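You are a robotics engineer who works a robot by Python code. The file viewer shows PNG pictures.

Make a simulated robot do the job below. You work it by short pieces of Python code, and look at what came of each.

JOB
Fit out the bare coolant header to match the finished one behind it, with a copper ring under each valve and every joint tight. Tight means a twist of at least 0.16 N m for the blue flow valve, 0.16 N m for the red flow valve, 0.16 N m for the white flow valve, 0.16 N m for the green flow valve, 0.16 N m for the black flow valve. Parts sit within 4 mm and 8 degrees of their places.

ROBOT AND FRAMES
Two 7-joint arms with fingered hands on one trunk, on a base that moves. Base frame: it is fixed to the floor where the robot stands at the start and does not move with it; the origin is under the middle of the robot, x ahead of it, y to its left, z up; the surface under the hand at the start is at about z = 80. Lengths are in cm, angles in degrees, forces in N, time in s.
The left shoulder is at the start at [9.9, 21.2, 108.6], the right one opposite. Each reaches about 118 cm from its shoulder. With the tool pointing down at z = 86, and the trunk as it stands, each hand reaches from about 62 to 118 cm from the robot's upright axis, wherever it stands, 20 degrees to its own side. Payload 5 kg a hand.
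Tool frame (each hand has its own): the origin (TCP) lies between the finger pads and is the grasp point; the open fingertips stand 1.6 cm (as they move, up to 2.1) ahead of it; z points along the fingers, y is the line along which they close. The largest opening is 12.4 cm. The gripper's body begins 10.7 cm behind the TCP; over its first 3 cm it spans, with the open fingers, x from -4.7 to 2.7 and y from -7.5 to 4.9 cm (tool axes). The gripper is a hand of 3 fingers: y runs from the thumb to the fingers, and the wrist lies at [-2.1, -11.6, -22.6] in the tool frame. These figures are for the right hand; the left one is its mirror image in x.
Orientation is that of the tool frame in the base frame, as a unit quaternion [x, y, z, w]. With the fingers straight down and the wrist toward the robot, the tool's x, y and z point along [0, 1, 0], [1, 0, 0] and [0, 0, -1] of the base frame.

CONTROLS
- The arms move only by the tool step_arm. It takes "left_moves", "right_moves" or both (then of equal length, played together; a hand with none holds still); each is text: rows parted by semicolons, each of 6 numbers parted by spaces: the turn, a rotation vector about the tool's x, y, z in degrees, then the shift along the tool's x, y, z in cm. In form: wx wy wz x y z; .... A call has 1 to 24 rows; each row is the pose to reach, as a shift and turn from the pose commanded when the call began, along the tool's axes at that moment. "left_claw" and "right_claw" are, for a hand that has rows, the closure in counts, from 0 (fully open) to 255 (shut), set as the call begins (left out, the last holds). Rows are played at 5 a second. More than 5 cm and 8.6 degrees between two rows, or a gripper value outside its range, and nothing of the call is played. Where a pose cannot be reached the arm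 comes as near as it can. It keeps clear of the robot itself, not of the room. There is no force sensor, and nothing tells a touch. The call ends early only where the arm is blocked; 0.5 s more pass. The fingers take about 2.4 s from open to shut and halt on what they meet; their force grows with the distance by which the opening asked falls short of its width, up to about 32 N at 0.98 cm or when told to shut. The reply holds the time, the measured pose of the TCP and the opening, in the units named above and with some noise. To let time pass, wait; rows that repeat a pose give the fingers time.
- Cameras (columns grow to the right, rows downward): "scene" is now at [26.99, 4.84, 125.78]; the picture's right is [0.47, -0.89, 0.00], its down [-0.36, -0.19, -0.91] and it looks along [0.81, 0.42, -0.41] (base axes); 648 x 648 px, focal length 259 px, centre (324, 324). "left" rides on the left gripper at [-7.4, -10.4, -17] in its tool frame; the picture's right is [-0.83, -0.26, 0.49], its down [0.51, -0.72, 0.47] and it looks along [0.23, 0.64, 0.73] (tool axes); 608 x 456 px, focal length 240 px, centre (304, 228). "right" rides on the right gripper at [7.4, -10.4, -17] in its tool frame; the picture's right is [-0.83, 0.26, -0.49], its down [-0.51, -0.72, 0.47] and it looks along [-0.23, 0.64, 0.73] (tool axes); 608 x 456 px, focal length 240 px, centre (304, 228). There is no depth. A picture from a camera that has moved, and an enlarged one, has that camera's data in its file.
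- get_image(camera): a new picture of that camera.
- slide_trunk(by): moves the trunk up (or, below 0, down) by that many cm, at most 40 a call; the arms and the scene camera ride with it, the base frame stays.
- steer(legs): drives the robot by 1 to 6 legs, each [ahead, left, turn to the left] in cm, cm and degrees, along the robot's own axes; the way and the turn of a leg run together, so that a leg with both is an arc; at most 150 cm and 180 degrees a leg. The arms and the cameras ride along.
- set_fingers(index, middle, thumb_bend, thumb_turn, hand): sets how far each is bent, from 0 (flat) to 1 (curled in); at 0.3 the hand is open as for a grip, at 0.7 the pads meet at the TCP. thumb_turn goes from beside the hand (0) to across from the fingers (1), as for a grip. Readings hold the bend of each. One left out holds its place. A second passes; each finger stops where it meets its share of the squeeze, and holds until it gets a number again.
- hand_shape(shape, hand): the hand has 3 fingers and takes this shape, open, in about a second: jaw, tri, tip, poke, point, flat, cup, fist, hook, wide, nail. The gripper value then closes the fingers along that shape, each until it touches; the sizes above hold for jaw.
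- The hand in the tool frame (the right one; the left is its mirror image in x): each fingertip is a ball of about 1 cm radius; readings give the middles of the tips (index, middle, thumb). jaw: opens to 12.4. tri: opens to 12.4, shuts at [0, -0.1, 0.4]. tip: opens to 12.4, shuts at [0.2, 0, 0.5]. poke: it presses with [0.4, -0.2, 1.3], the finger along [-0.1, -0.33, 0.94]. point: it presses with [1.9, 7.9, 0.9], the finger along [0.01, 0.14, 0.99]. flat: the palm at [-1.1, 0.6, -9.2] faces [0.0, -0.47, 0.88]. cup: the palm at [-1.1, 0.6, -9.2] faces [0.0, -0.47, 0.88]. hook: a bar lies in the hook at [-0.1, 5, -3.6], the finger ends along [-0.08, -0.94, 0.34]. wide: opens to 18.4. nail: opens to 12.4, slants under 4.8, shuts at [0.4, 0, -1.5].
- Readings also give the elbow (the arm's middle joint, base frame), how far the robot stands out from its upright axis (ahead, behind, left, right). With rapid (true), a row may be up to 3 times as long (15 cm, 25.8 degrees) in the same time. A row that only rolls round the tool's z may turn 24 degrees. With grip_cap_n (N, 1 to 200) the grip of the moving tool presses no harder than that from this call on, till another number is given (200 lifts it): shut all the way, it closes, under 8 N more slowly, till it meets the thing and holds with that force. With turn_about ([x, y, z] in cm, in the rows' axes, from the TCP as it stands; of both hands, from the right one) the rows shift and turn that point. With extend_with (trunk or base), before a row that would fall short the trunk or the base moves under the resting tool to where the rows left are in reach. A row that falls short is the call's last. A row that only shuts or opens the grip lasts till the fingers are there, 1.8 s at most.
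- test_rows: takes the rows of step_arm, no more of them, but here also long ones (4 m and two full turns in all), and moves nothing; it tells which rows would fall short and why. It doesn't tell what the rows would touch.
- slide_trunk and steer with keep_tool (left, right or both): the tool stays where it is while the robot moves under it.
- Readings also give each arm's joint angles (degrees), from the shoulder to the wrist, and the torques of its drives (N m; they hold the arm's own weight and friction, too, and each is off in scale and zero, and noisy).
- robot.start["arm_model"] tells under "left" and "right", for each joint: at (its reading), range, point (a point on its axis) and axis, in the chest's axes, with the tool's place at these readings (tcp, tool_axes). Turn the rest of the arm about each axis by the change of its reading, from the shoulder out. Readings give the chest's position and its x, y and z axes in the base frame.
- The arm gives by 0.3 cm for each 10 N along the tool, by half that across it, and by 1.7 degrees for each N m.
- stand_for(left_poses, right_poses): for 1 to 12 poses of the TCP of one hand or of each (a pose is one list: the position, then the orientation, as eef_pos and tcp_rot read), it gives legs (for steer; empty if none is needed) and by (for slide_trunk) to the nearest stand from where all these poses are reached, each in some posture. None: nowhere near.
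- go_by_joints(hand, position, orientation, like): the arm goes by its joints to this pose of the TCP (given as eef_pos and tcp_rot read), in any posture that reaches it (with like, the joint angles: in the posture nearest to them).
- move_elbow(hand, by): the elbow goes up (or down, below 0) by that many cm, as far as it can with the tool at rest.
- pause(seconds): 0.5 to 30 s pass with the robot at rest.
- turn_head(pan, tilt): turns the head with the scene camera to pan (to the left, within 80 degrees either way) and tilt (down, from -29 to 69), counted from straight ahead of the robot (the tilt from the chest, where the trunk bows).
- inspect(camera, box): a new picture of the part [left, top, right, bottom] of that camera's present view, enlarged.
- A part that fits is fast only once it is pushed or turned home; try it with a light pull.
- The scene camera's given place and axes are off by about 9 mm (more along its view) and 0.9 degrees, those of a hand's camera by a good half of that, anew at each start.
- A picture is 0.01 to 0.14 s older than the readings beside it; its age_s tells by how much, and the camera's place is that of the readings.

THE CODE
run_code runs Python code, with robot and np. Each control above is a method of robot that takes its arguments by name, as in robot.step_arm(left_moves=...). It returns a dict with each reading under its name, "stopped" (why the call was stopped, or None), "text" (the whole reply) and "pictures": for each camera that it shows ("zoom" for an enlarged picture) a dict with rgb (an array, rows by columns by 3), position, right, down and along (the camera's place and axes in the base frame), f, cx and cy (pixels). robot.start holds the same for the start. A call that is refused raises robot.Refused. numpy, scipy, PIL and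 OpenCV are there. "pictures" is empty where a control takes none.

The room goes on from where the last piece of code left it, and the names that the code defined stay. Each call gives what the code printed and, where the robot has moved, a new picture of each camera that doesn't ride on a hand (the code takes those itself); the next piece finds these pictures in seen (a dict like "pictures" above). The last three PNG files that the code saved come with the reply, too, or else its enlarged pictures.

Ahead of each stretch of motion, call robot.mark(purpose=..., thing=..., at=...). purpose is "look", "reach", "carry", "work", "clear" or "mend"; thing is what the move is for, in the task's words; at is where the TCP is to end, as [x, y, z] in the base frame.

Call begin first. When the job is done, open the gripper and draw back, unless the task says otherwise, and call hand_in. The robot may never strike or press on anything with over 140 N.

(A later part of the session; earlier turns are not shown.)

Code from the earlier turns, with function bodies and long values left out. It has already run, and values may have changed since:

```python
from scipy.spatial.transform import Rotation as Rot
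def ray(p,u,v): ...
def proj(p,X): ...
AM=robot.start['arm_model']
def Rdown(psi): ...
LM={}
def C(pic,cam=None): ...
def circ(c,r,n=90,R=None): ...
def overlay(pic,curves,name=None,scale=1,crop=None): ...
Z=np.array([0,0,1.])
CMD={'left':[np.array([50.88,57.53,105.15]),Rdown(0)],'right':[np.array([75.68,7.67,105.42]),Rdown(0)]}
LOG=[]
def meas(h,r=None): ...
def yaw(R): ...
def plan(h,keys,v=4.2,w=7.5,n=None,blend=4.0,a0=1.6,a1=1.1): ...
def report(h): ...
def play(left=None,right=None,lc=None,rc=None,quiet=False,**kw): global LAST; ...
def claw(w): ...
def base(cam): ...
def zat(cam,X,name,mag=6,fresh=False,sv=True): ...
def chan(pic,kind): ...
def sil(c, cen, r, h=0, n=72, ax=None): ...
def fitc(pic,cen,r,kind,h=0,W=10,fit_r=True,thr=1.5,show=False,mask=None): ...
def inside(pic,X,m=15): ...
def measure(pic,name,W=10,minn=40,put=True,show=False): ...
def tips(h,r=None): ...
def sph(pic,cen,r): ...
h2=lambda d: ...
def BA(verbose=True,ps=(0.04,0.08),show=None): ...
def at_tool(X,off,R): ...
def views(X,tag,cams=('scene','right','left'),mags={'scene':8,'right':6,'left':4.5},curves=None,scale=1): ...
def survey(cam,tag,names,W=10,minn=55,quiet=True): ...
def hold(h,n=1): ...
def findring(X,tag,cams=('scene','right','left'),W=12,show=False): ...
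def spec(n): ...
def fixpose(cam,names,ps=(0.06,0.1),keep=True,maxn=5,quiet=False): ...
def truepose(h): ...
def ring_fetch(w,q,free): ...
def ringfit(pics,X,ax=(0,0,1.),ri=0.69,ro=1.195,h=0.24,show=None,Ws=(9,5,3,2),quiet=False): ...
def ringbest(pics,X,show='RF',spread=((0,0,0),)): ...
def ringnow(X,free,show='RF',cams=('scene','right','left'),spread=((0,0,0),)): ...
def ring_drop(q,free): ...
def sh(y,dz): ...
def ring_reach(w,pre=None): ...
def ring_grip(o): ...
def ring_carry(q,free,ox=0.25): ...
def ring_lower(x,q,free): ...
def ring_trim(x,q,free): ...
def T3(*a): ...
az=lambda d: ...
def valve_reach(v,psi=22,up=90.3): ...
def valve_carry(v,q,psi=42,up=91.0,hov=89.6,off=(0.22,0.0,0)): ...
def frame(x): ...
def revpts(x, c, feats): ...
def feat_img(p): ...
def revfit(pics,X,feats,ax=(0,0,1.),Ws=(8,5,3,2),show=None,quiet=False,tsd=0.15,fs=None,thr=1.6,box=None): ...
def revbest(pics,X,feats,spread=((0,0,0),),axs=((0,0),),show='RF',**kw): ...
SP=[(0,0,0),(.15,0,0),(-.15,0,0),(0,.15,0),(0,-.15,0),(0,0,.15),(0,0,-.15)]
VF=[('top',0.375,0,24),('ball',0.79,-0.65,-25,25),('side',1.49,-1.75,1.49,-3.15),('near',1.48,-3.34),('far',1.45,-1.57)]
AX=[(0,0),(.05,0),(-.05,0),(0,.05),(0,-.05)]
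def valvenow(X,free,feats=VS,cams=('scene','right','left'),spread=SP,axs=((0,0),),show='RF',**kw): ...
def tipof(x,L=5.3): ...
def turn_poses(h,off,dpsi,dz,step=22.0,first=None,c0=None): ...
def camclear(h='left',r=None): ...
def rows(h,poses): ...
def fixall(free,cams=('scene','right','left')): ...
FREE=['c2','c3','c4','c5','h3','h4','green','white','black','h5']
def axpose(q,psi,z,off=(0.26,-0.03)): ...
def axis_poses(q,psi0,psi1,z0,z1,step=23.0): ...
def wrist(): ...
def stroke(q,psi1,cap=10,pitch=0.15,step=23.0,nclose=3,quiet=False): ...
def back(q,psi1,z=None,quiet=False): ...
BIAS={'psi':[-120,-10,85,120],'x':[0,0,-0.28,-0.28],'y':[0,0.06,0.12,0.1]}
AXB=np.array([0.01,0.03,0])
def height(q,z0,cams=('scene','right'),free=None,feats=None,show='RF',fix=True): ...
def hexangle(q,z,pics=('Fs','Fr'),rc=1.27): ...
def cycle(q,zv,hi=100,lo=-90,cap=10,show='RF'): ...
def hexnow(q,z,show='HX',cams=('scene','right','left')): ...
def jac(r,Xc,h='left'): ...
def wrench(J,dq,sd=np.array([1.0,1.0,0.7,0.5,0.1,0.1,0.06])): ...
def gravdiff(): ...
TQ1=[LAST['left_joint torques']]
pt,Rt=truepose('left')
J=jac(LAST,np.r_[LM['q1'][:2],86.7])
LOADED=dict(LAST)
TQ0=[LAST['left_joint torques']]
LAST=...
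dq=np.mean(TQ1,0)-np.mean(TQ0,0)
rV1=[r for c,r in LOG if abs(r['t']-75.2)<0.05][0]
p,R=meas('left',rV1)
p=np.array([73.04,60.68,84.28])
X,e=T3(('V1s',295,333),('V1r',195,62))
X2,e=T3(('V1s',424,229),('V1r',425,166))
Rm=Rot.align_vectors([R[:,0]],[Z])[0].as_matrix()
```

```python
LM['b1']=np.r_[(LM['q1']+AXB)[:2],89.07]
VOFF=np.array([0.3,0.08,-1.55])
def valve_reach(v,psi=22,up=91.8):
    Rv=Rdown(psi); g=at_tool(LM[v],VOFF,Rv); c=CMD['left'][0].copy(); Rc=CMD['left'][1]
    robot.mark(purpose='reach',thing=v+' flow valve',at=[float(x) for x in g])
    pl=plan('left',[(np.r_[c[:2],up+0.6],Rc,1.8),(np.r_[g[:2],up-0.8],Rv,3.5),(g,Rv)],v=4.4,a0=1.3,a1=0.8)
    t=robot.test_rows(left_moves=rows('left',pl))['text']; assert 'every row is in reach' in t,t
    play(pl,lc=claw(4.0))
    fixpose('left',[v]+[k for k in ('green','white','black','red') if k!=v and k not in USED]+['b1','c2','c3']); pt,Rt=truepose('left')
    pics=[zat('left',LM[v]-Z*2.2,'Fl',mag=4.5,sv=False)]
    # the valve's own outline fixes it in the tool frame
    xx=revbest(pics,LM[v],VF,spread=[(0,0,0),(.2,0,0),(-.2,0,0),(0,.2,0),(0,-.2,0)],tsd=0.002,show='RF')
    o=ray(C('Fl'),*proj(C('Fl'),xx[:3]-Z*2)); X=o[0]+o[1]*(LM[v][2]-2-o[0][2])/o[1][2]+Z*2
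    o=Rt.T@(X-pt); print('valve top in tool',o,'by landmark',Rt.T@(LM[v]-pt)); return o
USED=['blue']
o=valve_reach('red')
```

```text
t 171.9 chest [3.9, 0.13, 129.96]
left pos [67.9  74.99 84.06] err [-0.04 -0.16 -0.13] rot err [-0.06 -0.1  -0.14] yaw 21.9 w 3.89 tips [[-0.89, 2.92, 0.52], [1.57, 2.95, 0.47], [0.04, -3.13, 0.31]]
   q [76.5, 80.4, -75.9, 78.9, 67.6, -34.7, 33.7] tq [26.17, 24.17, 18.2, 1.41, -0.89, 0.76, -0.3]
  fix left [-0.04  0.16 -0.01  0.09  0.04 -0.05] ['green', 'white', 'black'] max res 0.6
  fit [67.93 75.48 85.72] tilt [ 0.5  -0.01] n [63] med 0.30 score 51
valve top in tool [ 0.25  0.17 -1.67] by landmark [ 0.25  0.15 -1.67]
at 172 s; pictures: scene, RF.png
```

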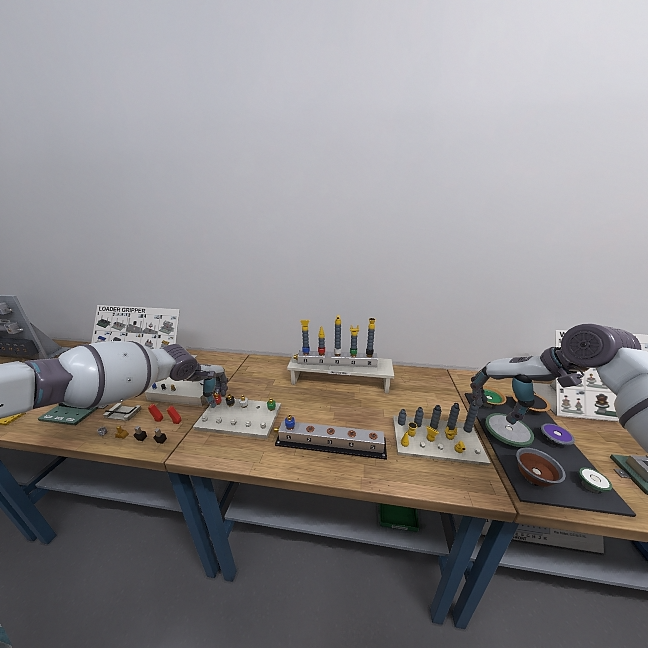

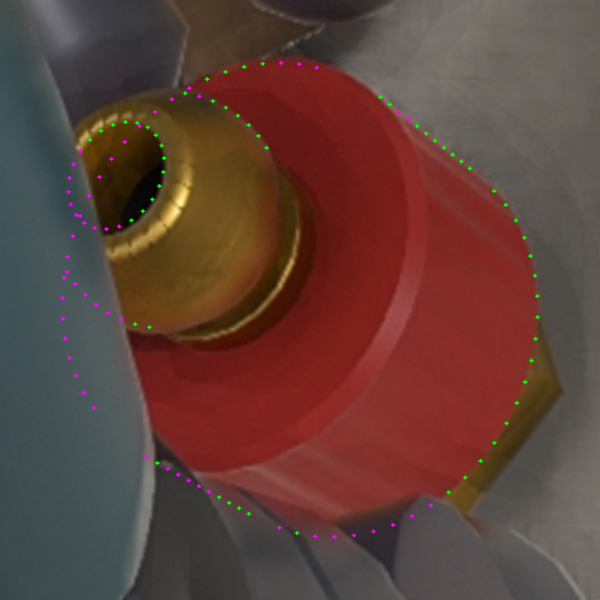

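```python
def valve_grip(o):
    Rv=CMD['left'][1]; d=Rv@np.array([o[0]-0.18,np.clip(o[1]-0.05,-0.2,0.2),0]); c=CMD['left'][0]+d
    play([(c,Rv)]*5 if np.linalg.norm(d)>0.15 else hold('left'),lc=255,grip_cap_n=10)
    assert 1.9<LAST['left_grip_width']<2.6
def valve_carry(v,q,psi,up=94.0,hov=89.45):
    g,Rv=axpose(q,psi,hov,off=(0.22,-0.03)); c=CMD['left'][0].copy(); Rc=CMD['left'][1]
    robot.mark(purpose='carry',thing=v+' flow valve',at=[float(x) for x in g-Z*1.5])
    pl=plan('left',[(np.r_[c[:2],up],Rc,3.5),(np.r_[g[:2],up],Rv,2.5),(g,Rv)],v=4.4,a0=0.8,a1=0.8)
    t=robot.test_rows(left_moves=rows('left',pl))['text']; assert 'every row is in reach' in t,t
    play(pl); print(LAST['left_elbow'])
    fixpose('left',FREE); pt,Rt=truepose('left')
    x=valvenow(pt+Rt@[0.22,0,-1.55],FREE,spread=SP+[tuple(Rt@[d,0,0]) for d in (0.35,0.6,-0.35)],axs=AX[:1]); print('in tool',Rt.T@(x[:3]-pt),'tip to port',LM[q]-tipof(x)); return x
FREE=['b1','c3','c4','c5','h3','h4','green','white','black','h5']
valve_grip(o); USED.append('red')
x=valve_carry('red','q2',90)
```

```text
t 173.4 chest [3.9, 0.14, 129.96]
left pos [67.89 75.01 84.07] err [-0.05 -0.14 -0.12] rot err [-0.06 -0.1  -0.14] yaw 21.9 w 2.07 tips [[-0.82, 1.99, 0.48], [1.62, 1.88, 0.58], [-0.12, -2.15, 0.41]]
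   q [76.5, 80.5, -75.9, 78.9, 67.5, -34.6, 33.8] tq [25.66, 24.73, 17.32, 1.88, -0.7, 0.52, -0.29]
t 177.4 chest [4.05, -0.07, 129.63]
left pos [71.04 37.07 89.54] err [-0.13  0.01  0.09] rot err [-0.   -0.11 -0.11] yaw 89.9 w 2.03 tips [[-0.9, 1.83, 0.5], [1.62, 1.88, 0.58], [0.01, -2.25, 0.38]]
   q [94.0, 50.6, -85.1, 98.7, 51.8, -109.9, 135.5] tq [41.53, 5.47, 17.78, 5.39, -1.66, -1.12, -0.25]
[37.53, 55.84, 118.87]
  fix left [-0.15  0.13 -0.16  0.03  0.07  0.08] ['c3', 'c4', 'green', 'white', 'black'] max res 0.7
  fix left [-0.15  0.13 -0.17  0.04  0.07  0.08] ['c3', 'c4', 'green', 'white', 'black'] max res 0.7
  fit [70.74 37.18 90.96] tilt [-0.38 -0.43] n [91, 54, 50] med 0.32 score 152
in tool [ 0.11 -0.01 -1.56] tip to port [-0.11 -0.08 -1.19]
at 177 s; pictures: scene, RF.png
```

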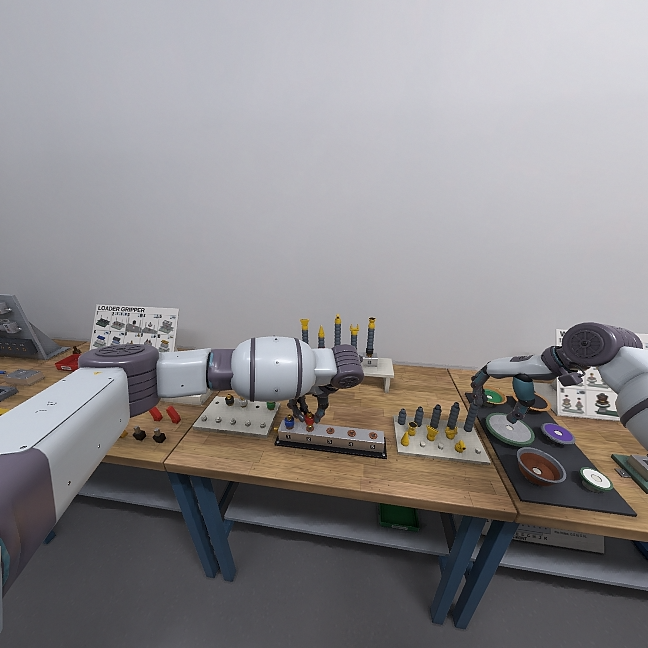

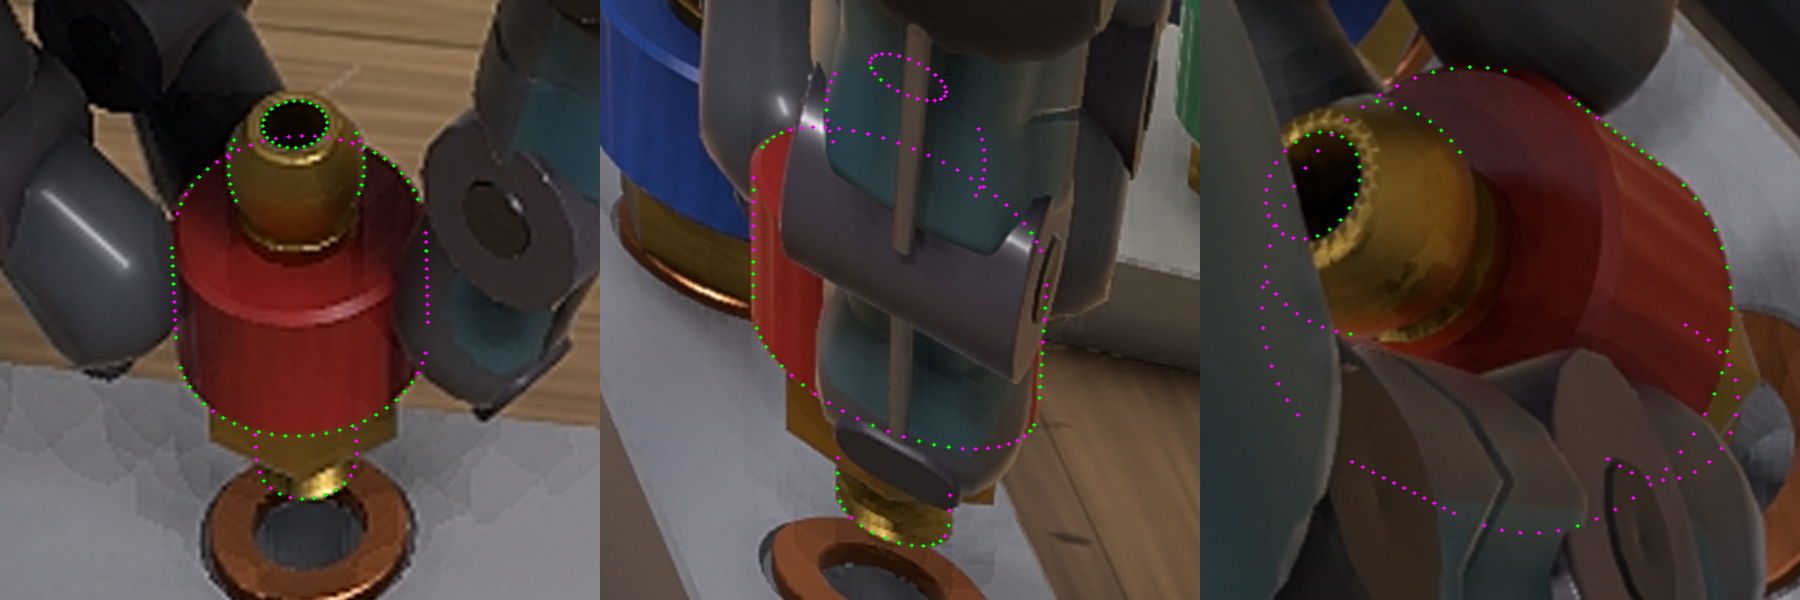

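```python
def valve_insert(x,q,aim=None):
    aim=LM[q]+AXB if aim is None else aim
    d=aim-tipof(x); c=CMD['left'][0].copy(); Rv=CMD['left'][1]; dz=d[2]-0.32
    play([(c+[d[0]*f,d[1]*f,dz*g_],Rv) for f,g_ in ((0.8,0.2),(1,0.45),(1,0.65),(1,0.83),(1,1.0))])
    x=valvenow(np.r_[aim[:2],89.62],FREE,feats=VF,spread=SP+[(0,0,0.3),(0,0,0.45)]); print('tip from port',tipof(x)-LM[q])
    pt,Rt=truepose('left'); print(pt,Rt.T@(x[:3]-pt)); return x
x=valve_insert(x,'q2')
```

```text
t 178.6 chest [4.01, -0.07, 129.66]
left pos [70.99 37.03 88.22] err [-0.09  0.02  0.28] rot err [-0.   -0.11 -0.11] yaw 89.9 w 2.03 tips [[-0.9, 1.83, 0.5], [1.62, 1.88, 0.58], [0.01, -2.25, 0.38]]
   q [93.7, 50.4, -86.4, 98.2, 51.6, -108.6, 136.2] tq [39.35, 4.75, 16.63, 6.11, -1.06, -0.99, -0.33]
  fix left [-0.25  0.1  -0.03  0.02  0.12 -0.01] ['c3', 'green', 'white', 'black'] max res 0.7
  fit [70.69 37.18 89.61] tilt [ 0.19 -0.07] n [82, 34, 51] med 0.26 score 138
tip from port [-0.01  0.04 -0.15]
[70.7  37.14 88.21] [ 0.02  0.04 -1.4 ]
at 179 s; pictures: scene, RF.png
```

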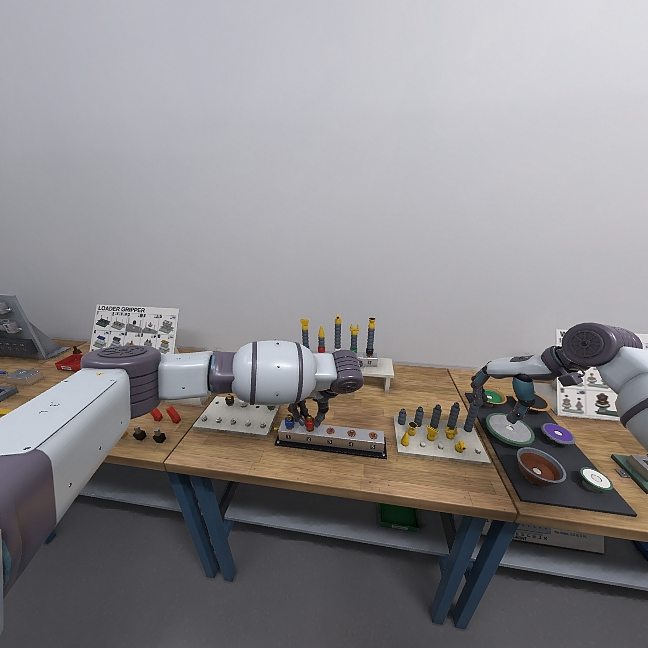

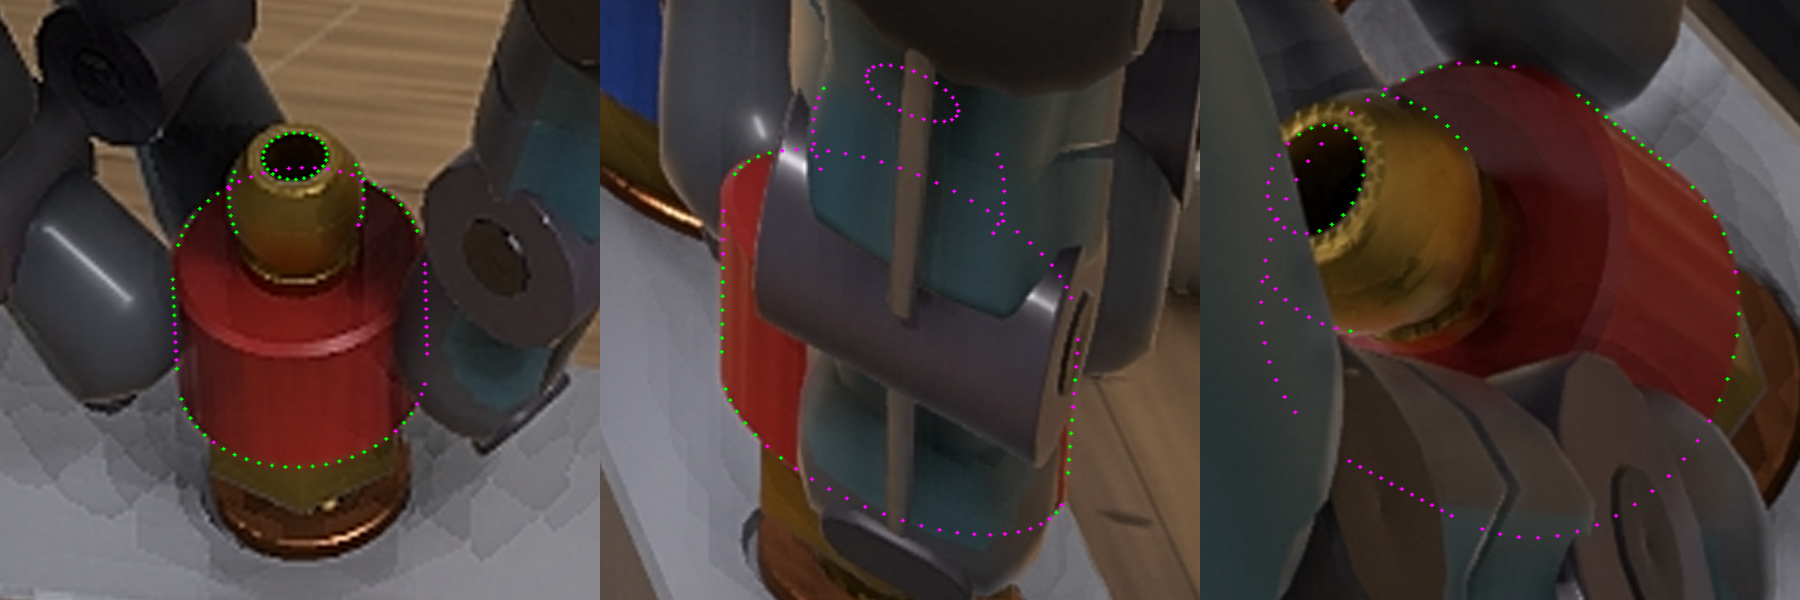

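```python
VX=[0.14,-0.03]
def axpose(q,psi,z,off=None):
    off=off or VX
    R=Rdown(psi); b=np.array([np.interp(psi,BIAS['psi'],BIAS[k]) for k in 'xy'])
    p=np.r_[LM[q][:2]-b,0]-R@np.array([off[0],off[1],0]); p[2]=z; return (p,R)
robot.mark(purpose='work',thing='red flow valve',at=[float(v) for v in axpose('q2',-85,87.9)[0]])
pl=axis_poses('q2',90,-85,CMD['left'][0][2],CMD['left'][0][2]-0.06); print(robot.test_rows(left_moves=rows('left',pl))['text'])
r=stroke('q2',-85,nclose=0,pitch=0.135)
zv=height('q2',89.55,show=None)
views((LM['q1']+LM['q2'])/2+Z*4,'V3',cams=('scene','left'),mags={'scene':9,'left':2.5})
```

```text
every row is in reach
left fingertips at the last pose, as now bent (base frame): [[69.8, 35.1, 87.4], [72.3, 35.3, 87.4], [70.3, 39.2, 87.5]]
t 181.3 chest [3.91, -0.01, 129.68]
left pos [70.23 37.13 88.12] err [-0.31  0.05  0.25] rot err [ 0.24 -0.33  0.16] yaw -84.8 w 2.0 tips [[-0.88, 1.9, 0.33], [1.6, 1.76, 0.5], [-0.17, -2.22, 0.42]]
   q [90.2, 61.6, -80.4, 83.4, 116.8, -64.9, -74.8] tq [38.14, 7.31, 17.17, 3.04, 0.21, 0.41, -0.54]
   elbow [30.13, 61.78, 119.75] cam (-7.0, 8.6)
  height [89.55, 89.54] -> 89.54 above seat 0.58
at 181 s; pictures: scene, V3.png
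```

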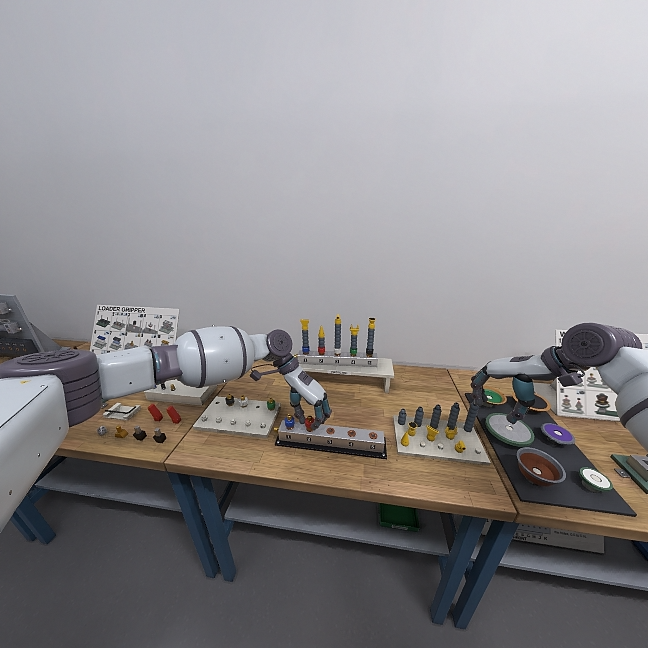

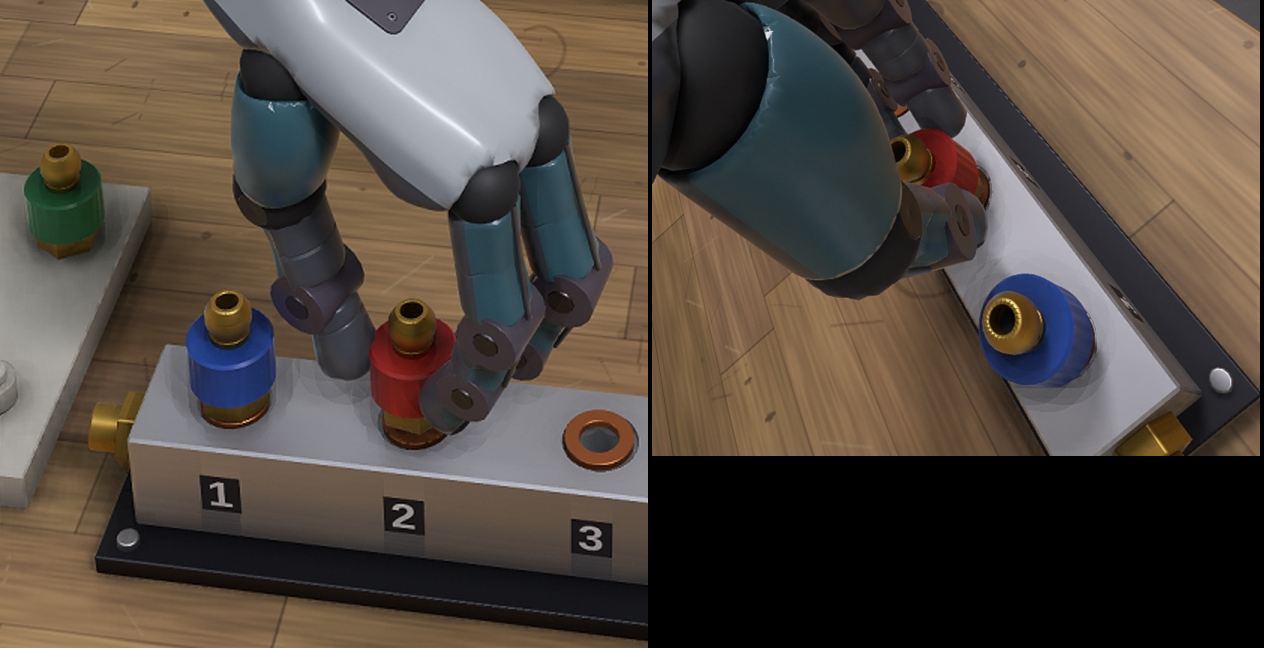

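```python
SEAT=89.07
def rundown(q,zv,hi,lo,maxn=9):
    for i in range(maxn):
        back(q,hi,z=zv-1.5,quiet=True)
        if LAST['stopped']: return zv
        z=height(q,zv,show='RF'); A=(z-SEAT)/0.135*360; print('   t',LAST['t'],'left to turn %.0f'%A,'err',meas('left')[0]-CMD['left'][0])
        if i>0 and z>zv+0.045: print('NOT ADVANCING'); return z
        if A<hi-lo-25: return z
        stroke(q,lo,pitch=0.135,quiet=True); print('   err',meas('left')[0]-CMD['left'][0],'w',LAST['left_grip_width'],LAST['left_fingertips'])
        if LAST['stopped']: return z
        zv=z-0.064
    return zv
zv=rundown('q2',zv,93,-88,maxn=5)
```

```text
elbow [37.1, 55.45, 116.52] cam (0.0, 11.1)
  height [89.56, 89.57] -> 89.56 above seat 0.60
   t 185.5 left to turn 1307 err [-0.05 -0.04  0.15]
   elbow [30.15, 61.34, 118.7] cam (-7.5, 8.2)
   err [-0.31  0.13  0.05] w 2.28 [[-0.79, 1.91, 0.4], [1.66, 1.99, 0.42], [-0.2, -2.1, 0.29]]
   elbow [36.77, 54.59, 115.19] cam (0.0, 11.1)
  height [89.49, 89.51] -> 89.49 above seat 0.53
   t 193.5 left to turn 1109 err [-0.04 -0.01  0.07]
   elbow [29.99, 60.86, 117.8] cam (-7.7, 8.0)
   err [-0.24  0.07  0.01] w 2.24 [[-0.82, 1.88, 0.51], [1.46, 2.01, 0.48], [-0.07, -2.19, 0.29]]
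   elbow [36.51, 54.76, 113.92] cam (0.0, 11.1)
  height [89.42, 89.44] -> 89.42 above seat 0.46
   t 201.4 left to turn 939 err [-0.06  0.06 -0.01]
   elbow [30.14, 60.88, 117.88] cam (-7.5, 8.1)
   err [-0.16  0.06  0.08] w 2.33 [[-0.77, 2.01, 0.42], [1.6, 1.99, 0.37], [-0.09, -2.22, 0.35]]
   elbow [36.68, 55.12, 114.85] cam (0.0, 11.1)
  height [89.35, 89.38] -> 89.36 above seat 0.40
   t 209.8 left to turn 768 err [-0.08  0.05  0.21]
   elbow [30.12, 60.96, 117.46] cam (-7.7, 8.0)
   err [-0.32  0.08 -0.04] w 1.9 [[-0.86, 1.78, 0.52], [1.48, 1.94, 0.49], [-0.12, -2.23, 0.38]]
   elbow [36.45, 54.89, 113.71] cam (0.0, 11.1)
  height [89.28, 89.33] -> 89.29 above seat 0.33
   t 217.6 left to turn 597 err [ 0.01 -0.06  0.1 ]
   elbow [30.05, 61.18, 117.44] cam (-7.6, 8.1)
   err [-0.12  0.12  0.02] w 2.05 [[-0.84, 1.79, 0.49], [1.51, 1.86, 0.55], [-0.2, -2.22, 0.41]]
at 222 s; pictures: scene, RF.png
```

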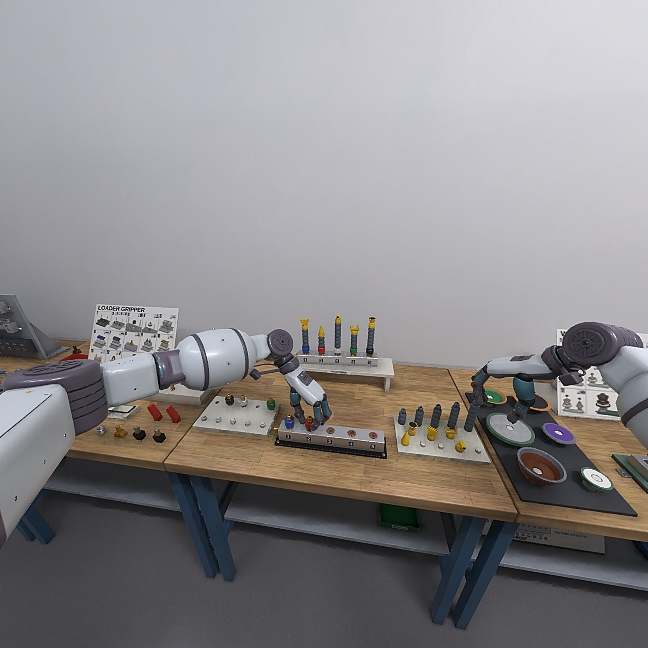

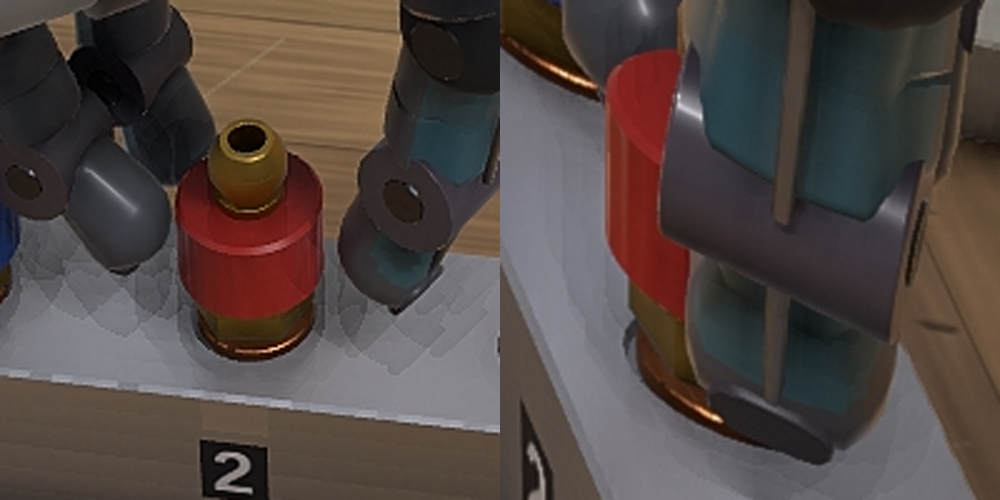

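```python
zv=rundown('q2',zv,93,-88,maxn=4); print(zv,yaw(CMD['left'][1]))
```

```text
elbow [36.86, 55.01, 114.59] cam (0.0, 11.1)
  height [89.21, 89.25] -> 89.23 above seat 0.27
   t 225.7 left to turn 427 err [ 0.01 -0.03  0.15]
   elbow [30.11, 60.74, 117.06] cam (-7.8, 7.9)
   err [-0.19  0.03 -0.06] w 2.09 [[-0.72, 1.86, 0.52], [1.62, 1.96, 0.55], [-0.16, -2.21, 0.42]]
   elbow [36.54, 54.67, 113.7] cam (0.0, 11.1)
  height [89.15, 89.18] -> 89.17 above seat 0.21
   t 233.5 left to turn 256 err [ 0.06 -0.07  0.06]
   elbow [29.96, 60.81, 117.54] cam (-7.6, 8.1)
   err [-0.24  0.06  0.08] w 2.05 [[-0.9, 1.88, 0.53], [1.48, 2.04, 0.48], [-0.12, -2.16, 0.42]]
   elbow [36.94, 54.66, 114.34] cam (0.0, 11.1)
  height [89.07, 89.13] -> 89.09 above seat 0.13
   t 241.8 left to turn 59 err [ 0.07 -0.15  0.04]
89.09200000000003 93.0
at 242 s; pictures: scene, RF.png
```

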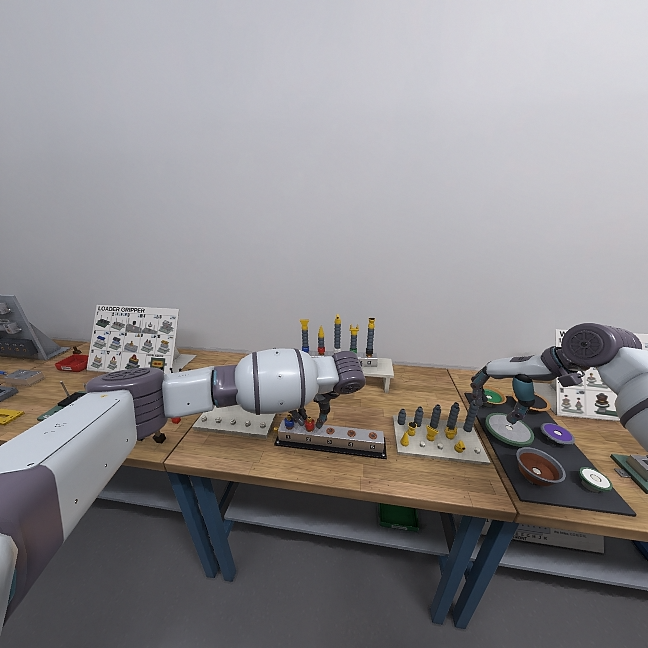

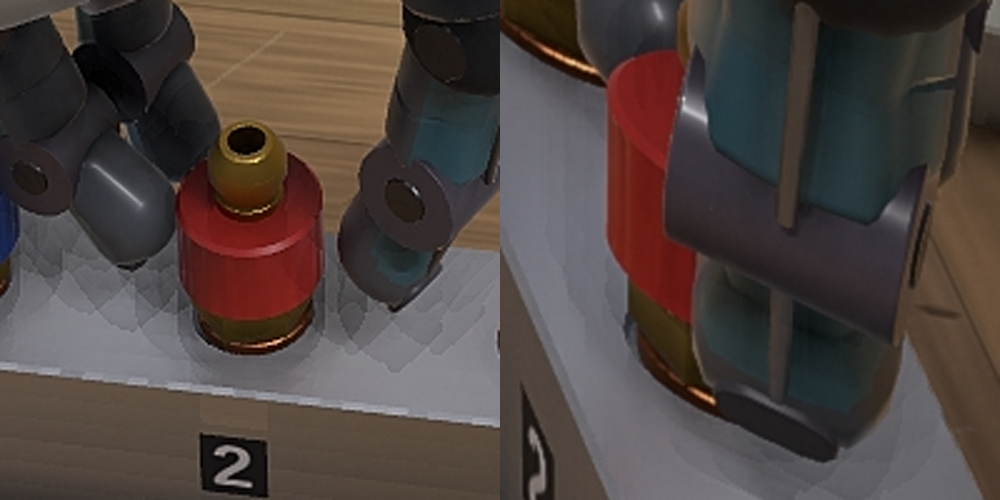

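```python
def lag(): return np.degrees(Rot.from_matrix(meas('left')[1]@CMD['left'][1].T).as_rotvec())[2]
def tstep(q,dpsi,close=False,step=12,cap=24,xo=-0.15):
    psi0=yaw(CMD['left'][1]); z0=CMD['left'][0][2]; old=list(VX); VX[:]=[xo,0.0]
    try: pl=([axpose(q,psi0,z0)]*4 if close else [])+axis_poses(q,psi0,psi0-dpsi,z0,z0-0.135*dpsi/360,step=step)
    finally: VX[:]=old
    play(pl,lc=255,grip_cap_n=cap,quiet=True)
    print('  psi %.0f lag %.2f'%(yaw(CMD['left'][1]),lag()),'err',meas('left')[0]-CMD['left'][0],'w',LAST['left_grip_width'],LAST['left_fingertips'],'wrist',wrist(),LAST['stopped'])
a0=hexnow('q2',89.09,show='HX0')
robot.mark(purpose='work',thing='red flow valve',at=[float(v) for v in axpose('q2',10,CMD['left'][0][2])[0]])
tstep('q2',60,close=True,step=16)
a1=hexnow('q2',89.08,show='HX1')
```

```text
fix left [-0.22  0.17 -0.05  0.03  0.1   0.07] ['c3', 'green', 'white', 'black'] max res 0.8
  fit [70.68 37.18 89.09] tilt [-0.04 -0.02] n [96, 34, 53] med 0.26 score 150
  hex [(12.0, 1.4), (13.0, 1.7), (3.0, 2.1)] -> 3.0
  psi 33 lag 0.18 err [-0.12 -0.04 -0.02] w 2.01 [[-0.82, 1.94, 0.49], [1.51, 1.44, 0.4], [-0.71, -1.9, 0.32]] wrist [-2.2  -0.78 -0.67] None
  fix left [-0.14  0.08  0.08  0.04  0.05  0.09] ['c3', 'c5'] max res 0.3
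  fit [70.69 37.15 89.09] tilt [ 0.07 -0.5 ] n [31, 69, 48] med 0.37 score 116
  hex [(30.5, 1.6), (31.0, 1.8), (35.0, 2.2)] -> 31.5
at 244 s; pictures: scene, HX0.png, HX1.png
```

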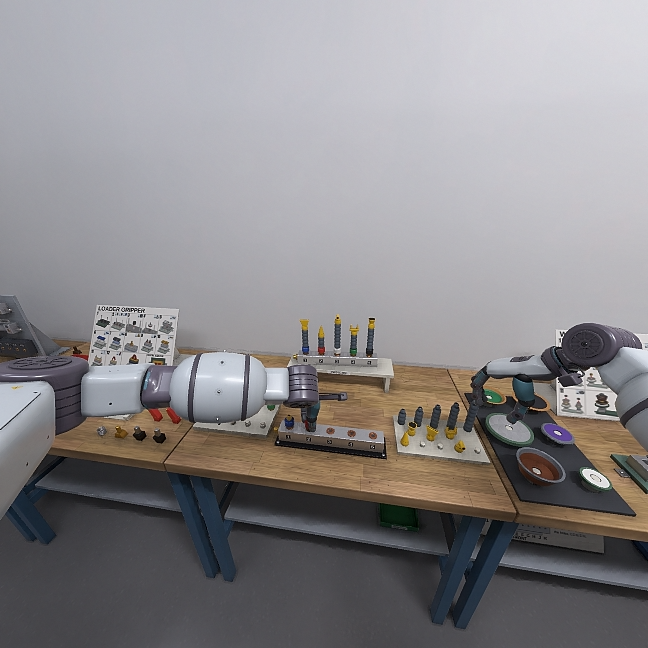

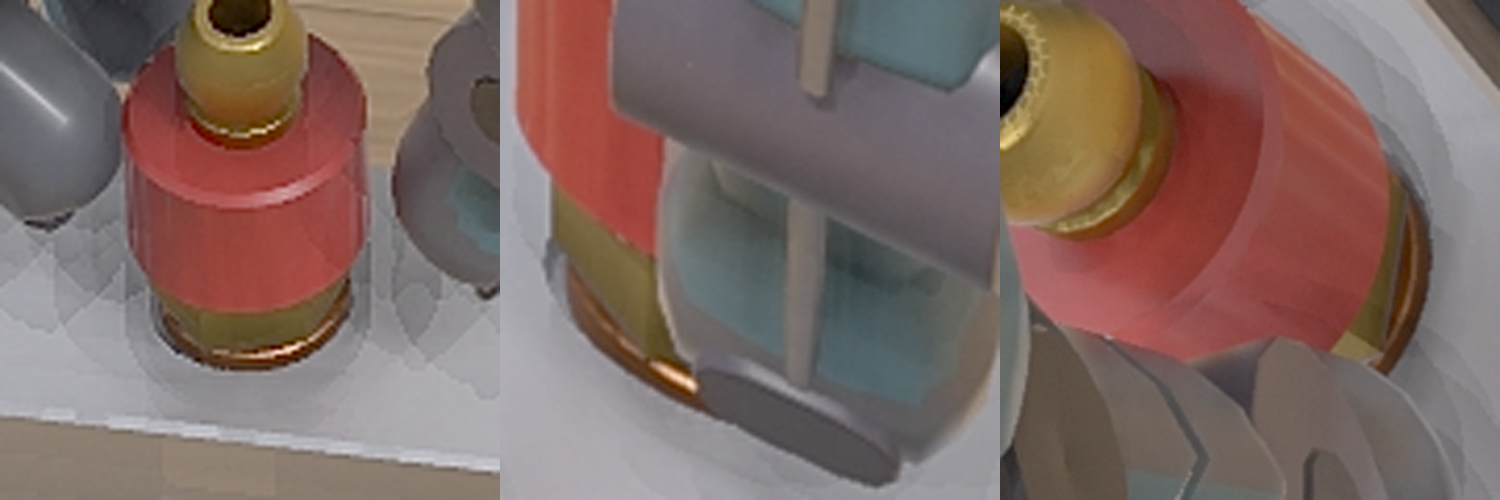

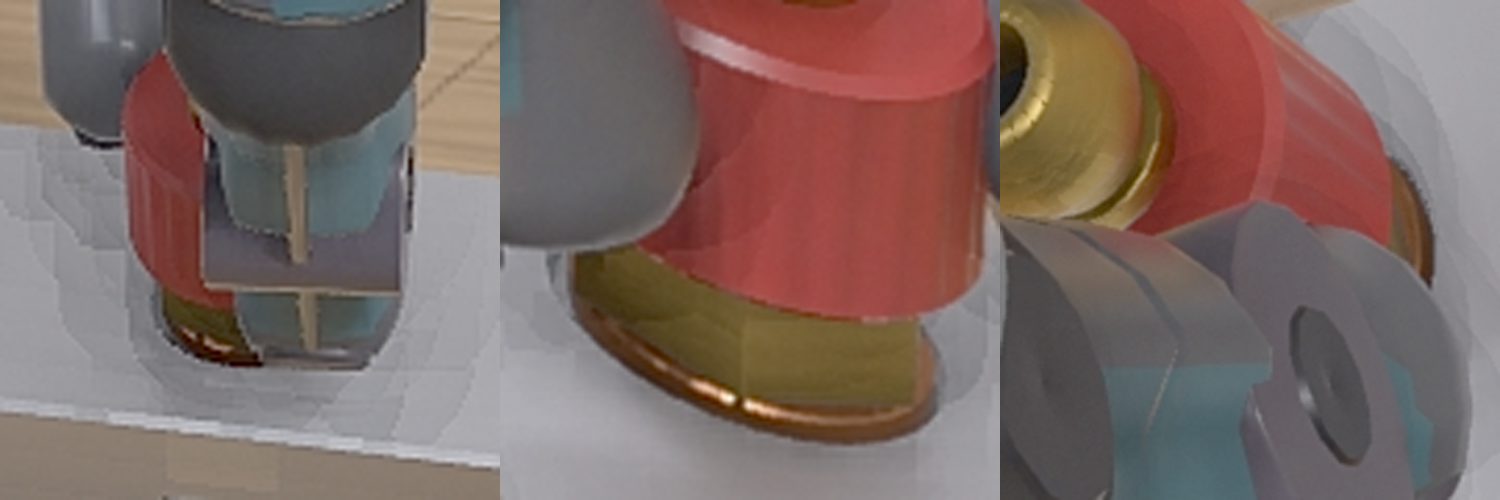

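```python
def links(h,r):
    m=AM[h]; cp=np.array(r['chest position']); cR=np.array(r['chest axes']).T; q=r[h+'_joint angles']; R=np.eye(3); t=np.zeros(3); out=[]
    for i in range(7):
        a=np.array(m['axis'][i]); a=a/np.linalg.norm(a); p=np.array(m['point'][i]); pw=(cR@(R@p+t)+cp)/100; aw=cR@(R@a)
        Ri=Rot.from_rotvec(a*np.radians(q[i]-m['at'][i])).as_matrix(); t=t+R@(p-Ri@p); R=R@Ri; out.append((pw,aw,cR@R))
    return out
def gfeat(h,r,i):
    Lk=links(h,r); p,a,_=Lk[i]; f=[1.0]
    for k in range(i,7):
        f.append(a@np.cross(Lk[k][0]-p,Z)*10); f+=list(np.cross(Lk[k][2].T,Z)@a*(1.0 if k<4 or k==6 else 0.3))
    return np.array(f)
GM={}
def gfit(h,rs):
    GM[h]=[]; sds=[]
    for i in range(7):
        A=np.array([gfeat(h,r,i) for r in rs]); y=np.array([r[h+'_joint torques'][i] for r in rs]); lam=[0.3,0.3,0.2,0.15,0.05,0.05,0.05][i]
        w=np.linalg.solve(A.T@A+lam**2*np.eye(A.shape[1]),A.T@y); GM[h].append(w); sds.append(np.std(A@w-y))
    print(h,len(rs),'residual sd',np.array(sds))
def load(h,Xc,r=None):
    r=r or LAST; dq=np.array(r[h+'_joint torques'])-np.array([gfeat(h,r,i)@GM[h][i] for i in range(7)])
    w_,sd=wrench(jac(r,Xc,h),dq,sd=np.array([1.0,1.0,0.7,0.6,0.13,0.13,0.07])); return w_
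free=[r for c,r in LOG if r['left_grip_width']>2.75 and not 27<r['t']<29]
gfit('left',free)
print('now',load('left',np.r_[LM['q2'][:2],86.9]))
print('blue',load('left',np.r_[LM['q1'][:2],86.7],LOADED))
fr_=[load('left',np.r_[np.array(r['left_eef_pos'])[:2],r['left_eef_pos'][2]-0.65],r)[5] for c,r in LOG if -96<yaw(c['left'][1])<-79 and r['t']>95]
print('free strokes',np.round(fr_,2),np.mean(fr_),np.std(fr_))
```

```text
left 33 residual sd [0.91 0.92 0.8  0.5  0.18 0.26 0.06]
now [ 1.74  3.86 -1.45 -0.02  0.01 -0.31]
blue [ 5.04 -0.6   0.05  0.01 -0.04 -0.24]
free strokes [ 0.04 -0.04  0.13 -0.12 -0.07  0.12 -0.08 -0.01  0.22 -0.02 -0.03  0.13 -0.14  0.04  0.19] 0.02328520421367518 0.10712413930080772
at 244 s; pictures: none, as the robot has not moved
```

```python
def nip(q,dpsi=24,xo=-0.2,cap=24):
    play(hold('left'),lc=claw(3.0),quiet=True); t0=np.array(LAST['left_joint torques']); l0=lag()
    X=np.r_[(LM[q]+AXB)[:2],SEAT]; xx=valvenow(X,FREE,feats=VF,spread=[(0,0,0),(0.15,0,0),(-0.15,0,0),(0,.15,0),(0,-.15,0)],show=None); a0=hexangle(q,SEAT-0.06,pics=('Fs','Fr','Fl'))
    pt,Rt=truepose('left'); o=Rt.T@(xx[:3]-pt); c,Rc=CMD['left']; print('  valve in tool',o,'free lag %.2f'%l0,load('left',X-Z*2.2))
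    c0=(c+Rc@np.array([o[0]-xo,o[1]+0.02,0]),Rc)
    play([c0]*4+turn_poses('left',(xo,0),-dpsi,0,step=7,c0=c0),lc=255,grip_cap_n=cap,quiet=True)
    print('  psi %.0f lag %.2f'%(yaw(CMD['left'][1]),lag()),'err',meas('left')[0]-CMD['left'][0],'w',LAST['left_grip_width'],LAST['left_fingertips'],'wrist',wrist(),'load',load('left',X-Z*2.2))
    return hexnow(q,SEAT,show='HX1')
nip('q2')
```

```text
fix left [-0.04  0.06 -0.15  0.06  0.09  0.07] ['c3', 'c5'] max res 0.2
  fit [70.69 37.16 89.09] tilt [ 0.1  -0.42] n [26, 80, 65] med 0.42 score 124
  hex [(27.0, 1.8), (30.5, 1.8), (26.5, 1.9)] -> 29.5
  valve in tool [-0.21  0.03 -1.69] free lag 0.03 [-0.35 -0.75  1.44  0.07 -0.03 -0.06]
  psi 9 lag 0.49 err [-0.25  0.12 -0.03] w 1.91 [[-0.82, 2.05, 0.47], [1.58, 1.3, 0.32], [-0.64, -2.21, 0.26]] wrist [-1.86  1.21 -0.5 ] load [ 3.79 -1.84  0.6   0.04 -0.02 -0.39]
  fix left [-0.1   0.01 -0.06 -0.02  0.07 -0.02] ['c3', 'c5', 'h3'] max res 0.3
  fit [70.68 37.14 89.09] tilt [-0.16 -0.55] n [48, 70, 64] med 0.32 score 141
  hex [(44.0, 1.8), (29.0, 1.7), (59.0, 1.5)] -> 28.5
at 248 s; pictures: scene, HX1.png
```

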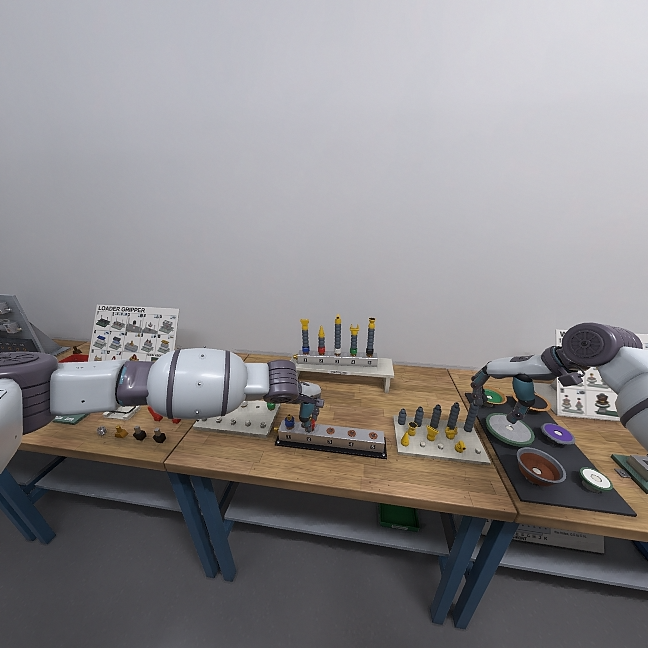

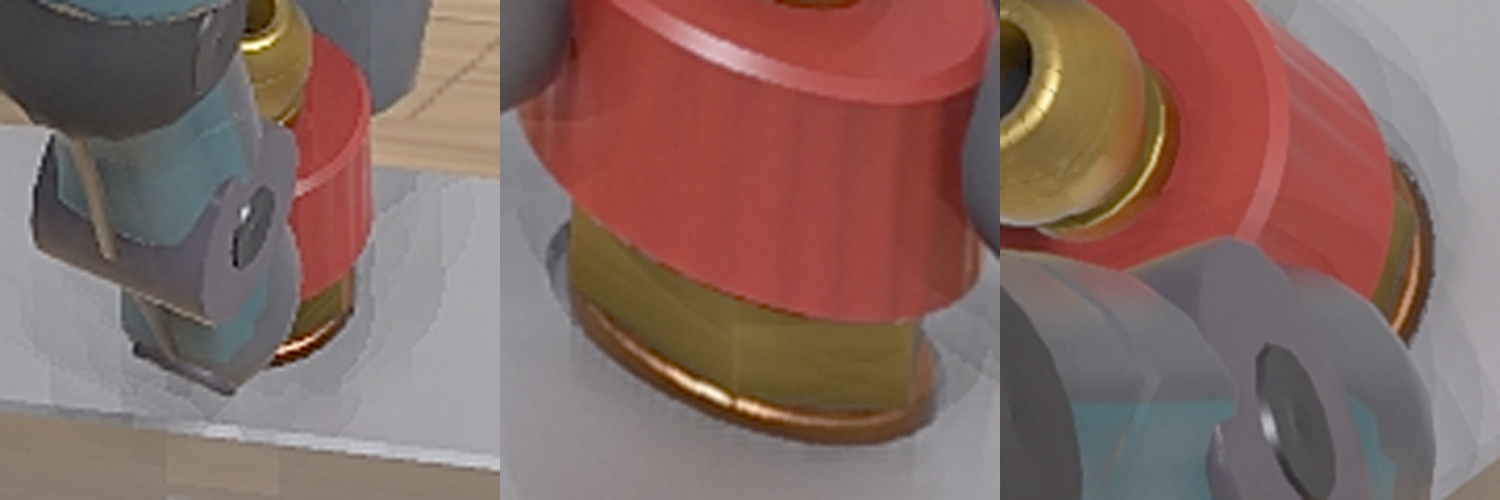

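```python
LM['b2']=np.r_[(LM['q2']+AXB)[:2],89.09]
def valve_reach(v,psi=22,up=91.8):
    Rv=Rdown(psi); g=at_tool(LM[v],VOFF,Rv); c=CMD['left'][0].copy(); Rc=CMD['left'][1]
    robot.mark(purpose='reach',thing=v+' flow valve',at=[float(x) for x in g])
    pl=hold('left',2)+plan('left',[(np.r_[c[:2],up+0.9],Rc,1.8),(np.r_[g[:2],up-0.5],Rv,3.5),(g,Rv)],v=4.4,a0=1.3,a1=0.8)
    t=robot.test_rows(left_moves=rows('left',pl))['text']; assert 'every row is in reach' in t,t
    play(pl,lc=claw(4.0))
    fixpose('left',[v]+[k for k in ('green','white','black','red') if k!=v and k not in USED]+['b1','b2','b3']); pt,Rt=truepose('left')
    pics=[zat('left',LM[v]-Z*2.2,'Fl',mag=4.5,sv=False)]
    xx=revbest(pics,LM[v],VF,spread=[(0,0,0),(.2,0,0),(-.2,0,0),(0,.2,0),(0,-.2,0)],tsd=0.002,show='RG')
    o=ray(C('Fl'),*proj(C('Fl'),xx[:3]-Z*2)); X=o[0]+o[1]*(LM[v][2]-2-o[0][2])/o[1][2]+Z*2
    o=Rt.T@(X-pt); print('valve top in tool',o,'by landmark',Rt.T@(LM[v]-pt)); return o
LM['b3']=np.r_[(LM['q3']+AXB)[:2],89.08]
o=valve_reach('white')
assert abs(o[0]-0.2)<0.35 and abs(o[1])<0.4
FREE=['b1','b2','c4','c5','h3','h4','green','black','h5']
valve_grip(o); USED.append('white')
x=valve_carry('white','q3',86,up=94.3)
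```

```text
t 252.8 chest [3.94, -0.05, 129.79]
left pos [71.33 65.27 84.27] err [-0.08 -0.07  0.08] rot err [0.06 0.09 0.17] yaw 22.2 w 3.91 tips [[-0.87, 2.96, 0.48], [1.66, 2.88, 0.49], [-0.01, -3.09, 0.39]]
   q [87.1, 76.9, -86.6, 86.7, 55.2, -40.4, 50.9] tq [28.4, 15.2, 17.96, 3.3, -1.03, 0.45, -0.35]
  fix left [-0.    0.11 -0.07  0.07  0.04 -0.01] ['white', 'green'] max res 0.2
  fit [71.35 65.62 85.78] tilt [ 0.   -0.03] n [81] med 0.28 score 63
valve top in tool [ 0.21  0.14 -1.53] by landmark [ 0.21  0.14 -1.53]
t 254.1 chest [3.94, -0.05, 129.79]
left pos [71.35 65.27 84.27] err [-0.06 -0.07  0.08] rot err [ 0.09 -0.06  0.17] yaw 22.2 w 2.16 tips [[-1.0, 1.91, 0.47], [1.62, 1.83, 0.38], [-0.02, -2.31, 0.44]]
   q [87.1, 76.8, -86.6, 86.7, 55.1, -40.4, 50.9] tq [28.19, 15.71, 17.92, 2.3, -1.14, -0.03, -0.34]
t 258.0 chest [3.98, 0.03, 129.68]
left pos [73.22 31.1  89.37] err [-0.1   0.1  -0.08] rot err [-0.12 -0.11  0.1 ] yaw 86.1 w 1.94 tips [[-0.73, 1.9, 0.53], [1.47, 1.9, 0.53], [-0.13, -2.36, 0.36]]
   q [99.7, 44.6, -92.5, 96.6, 55.1, -107.7, 137.6] tq [43.41, 1.9, 18.24, 4.22, -1.63, -1.23, -0.36]
[41.56, 51.96, 120.76]
  fix left [-0.19  0.09 -0.13  0.02  0.08  0.03] ['c4', 'c5', 'green', 'black'] max res 0.8
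  fix left [-0.19  0.09 -0.14  0.03  0.08  0.02] ['c4', 'c5', 'green', 'black'] max res 0.8
  fit [73.03 31.1  90.87] tilt [-0.08  0.01] n [86, 46, 62] med 0.26 score 154
in tool [-0.03 -0.09 -1.62] tip to port [-0.22  0.01 -1.1 ]
at 258 s; pictures: scene, RG.png, RF.png
```

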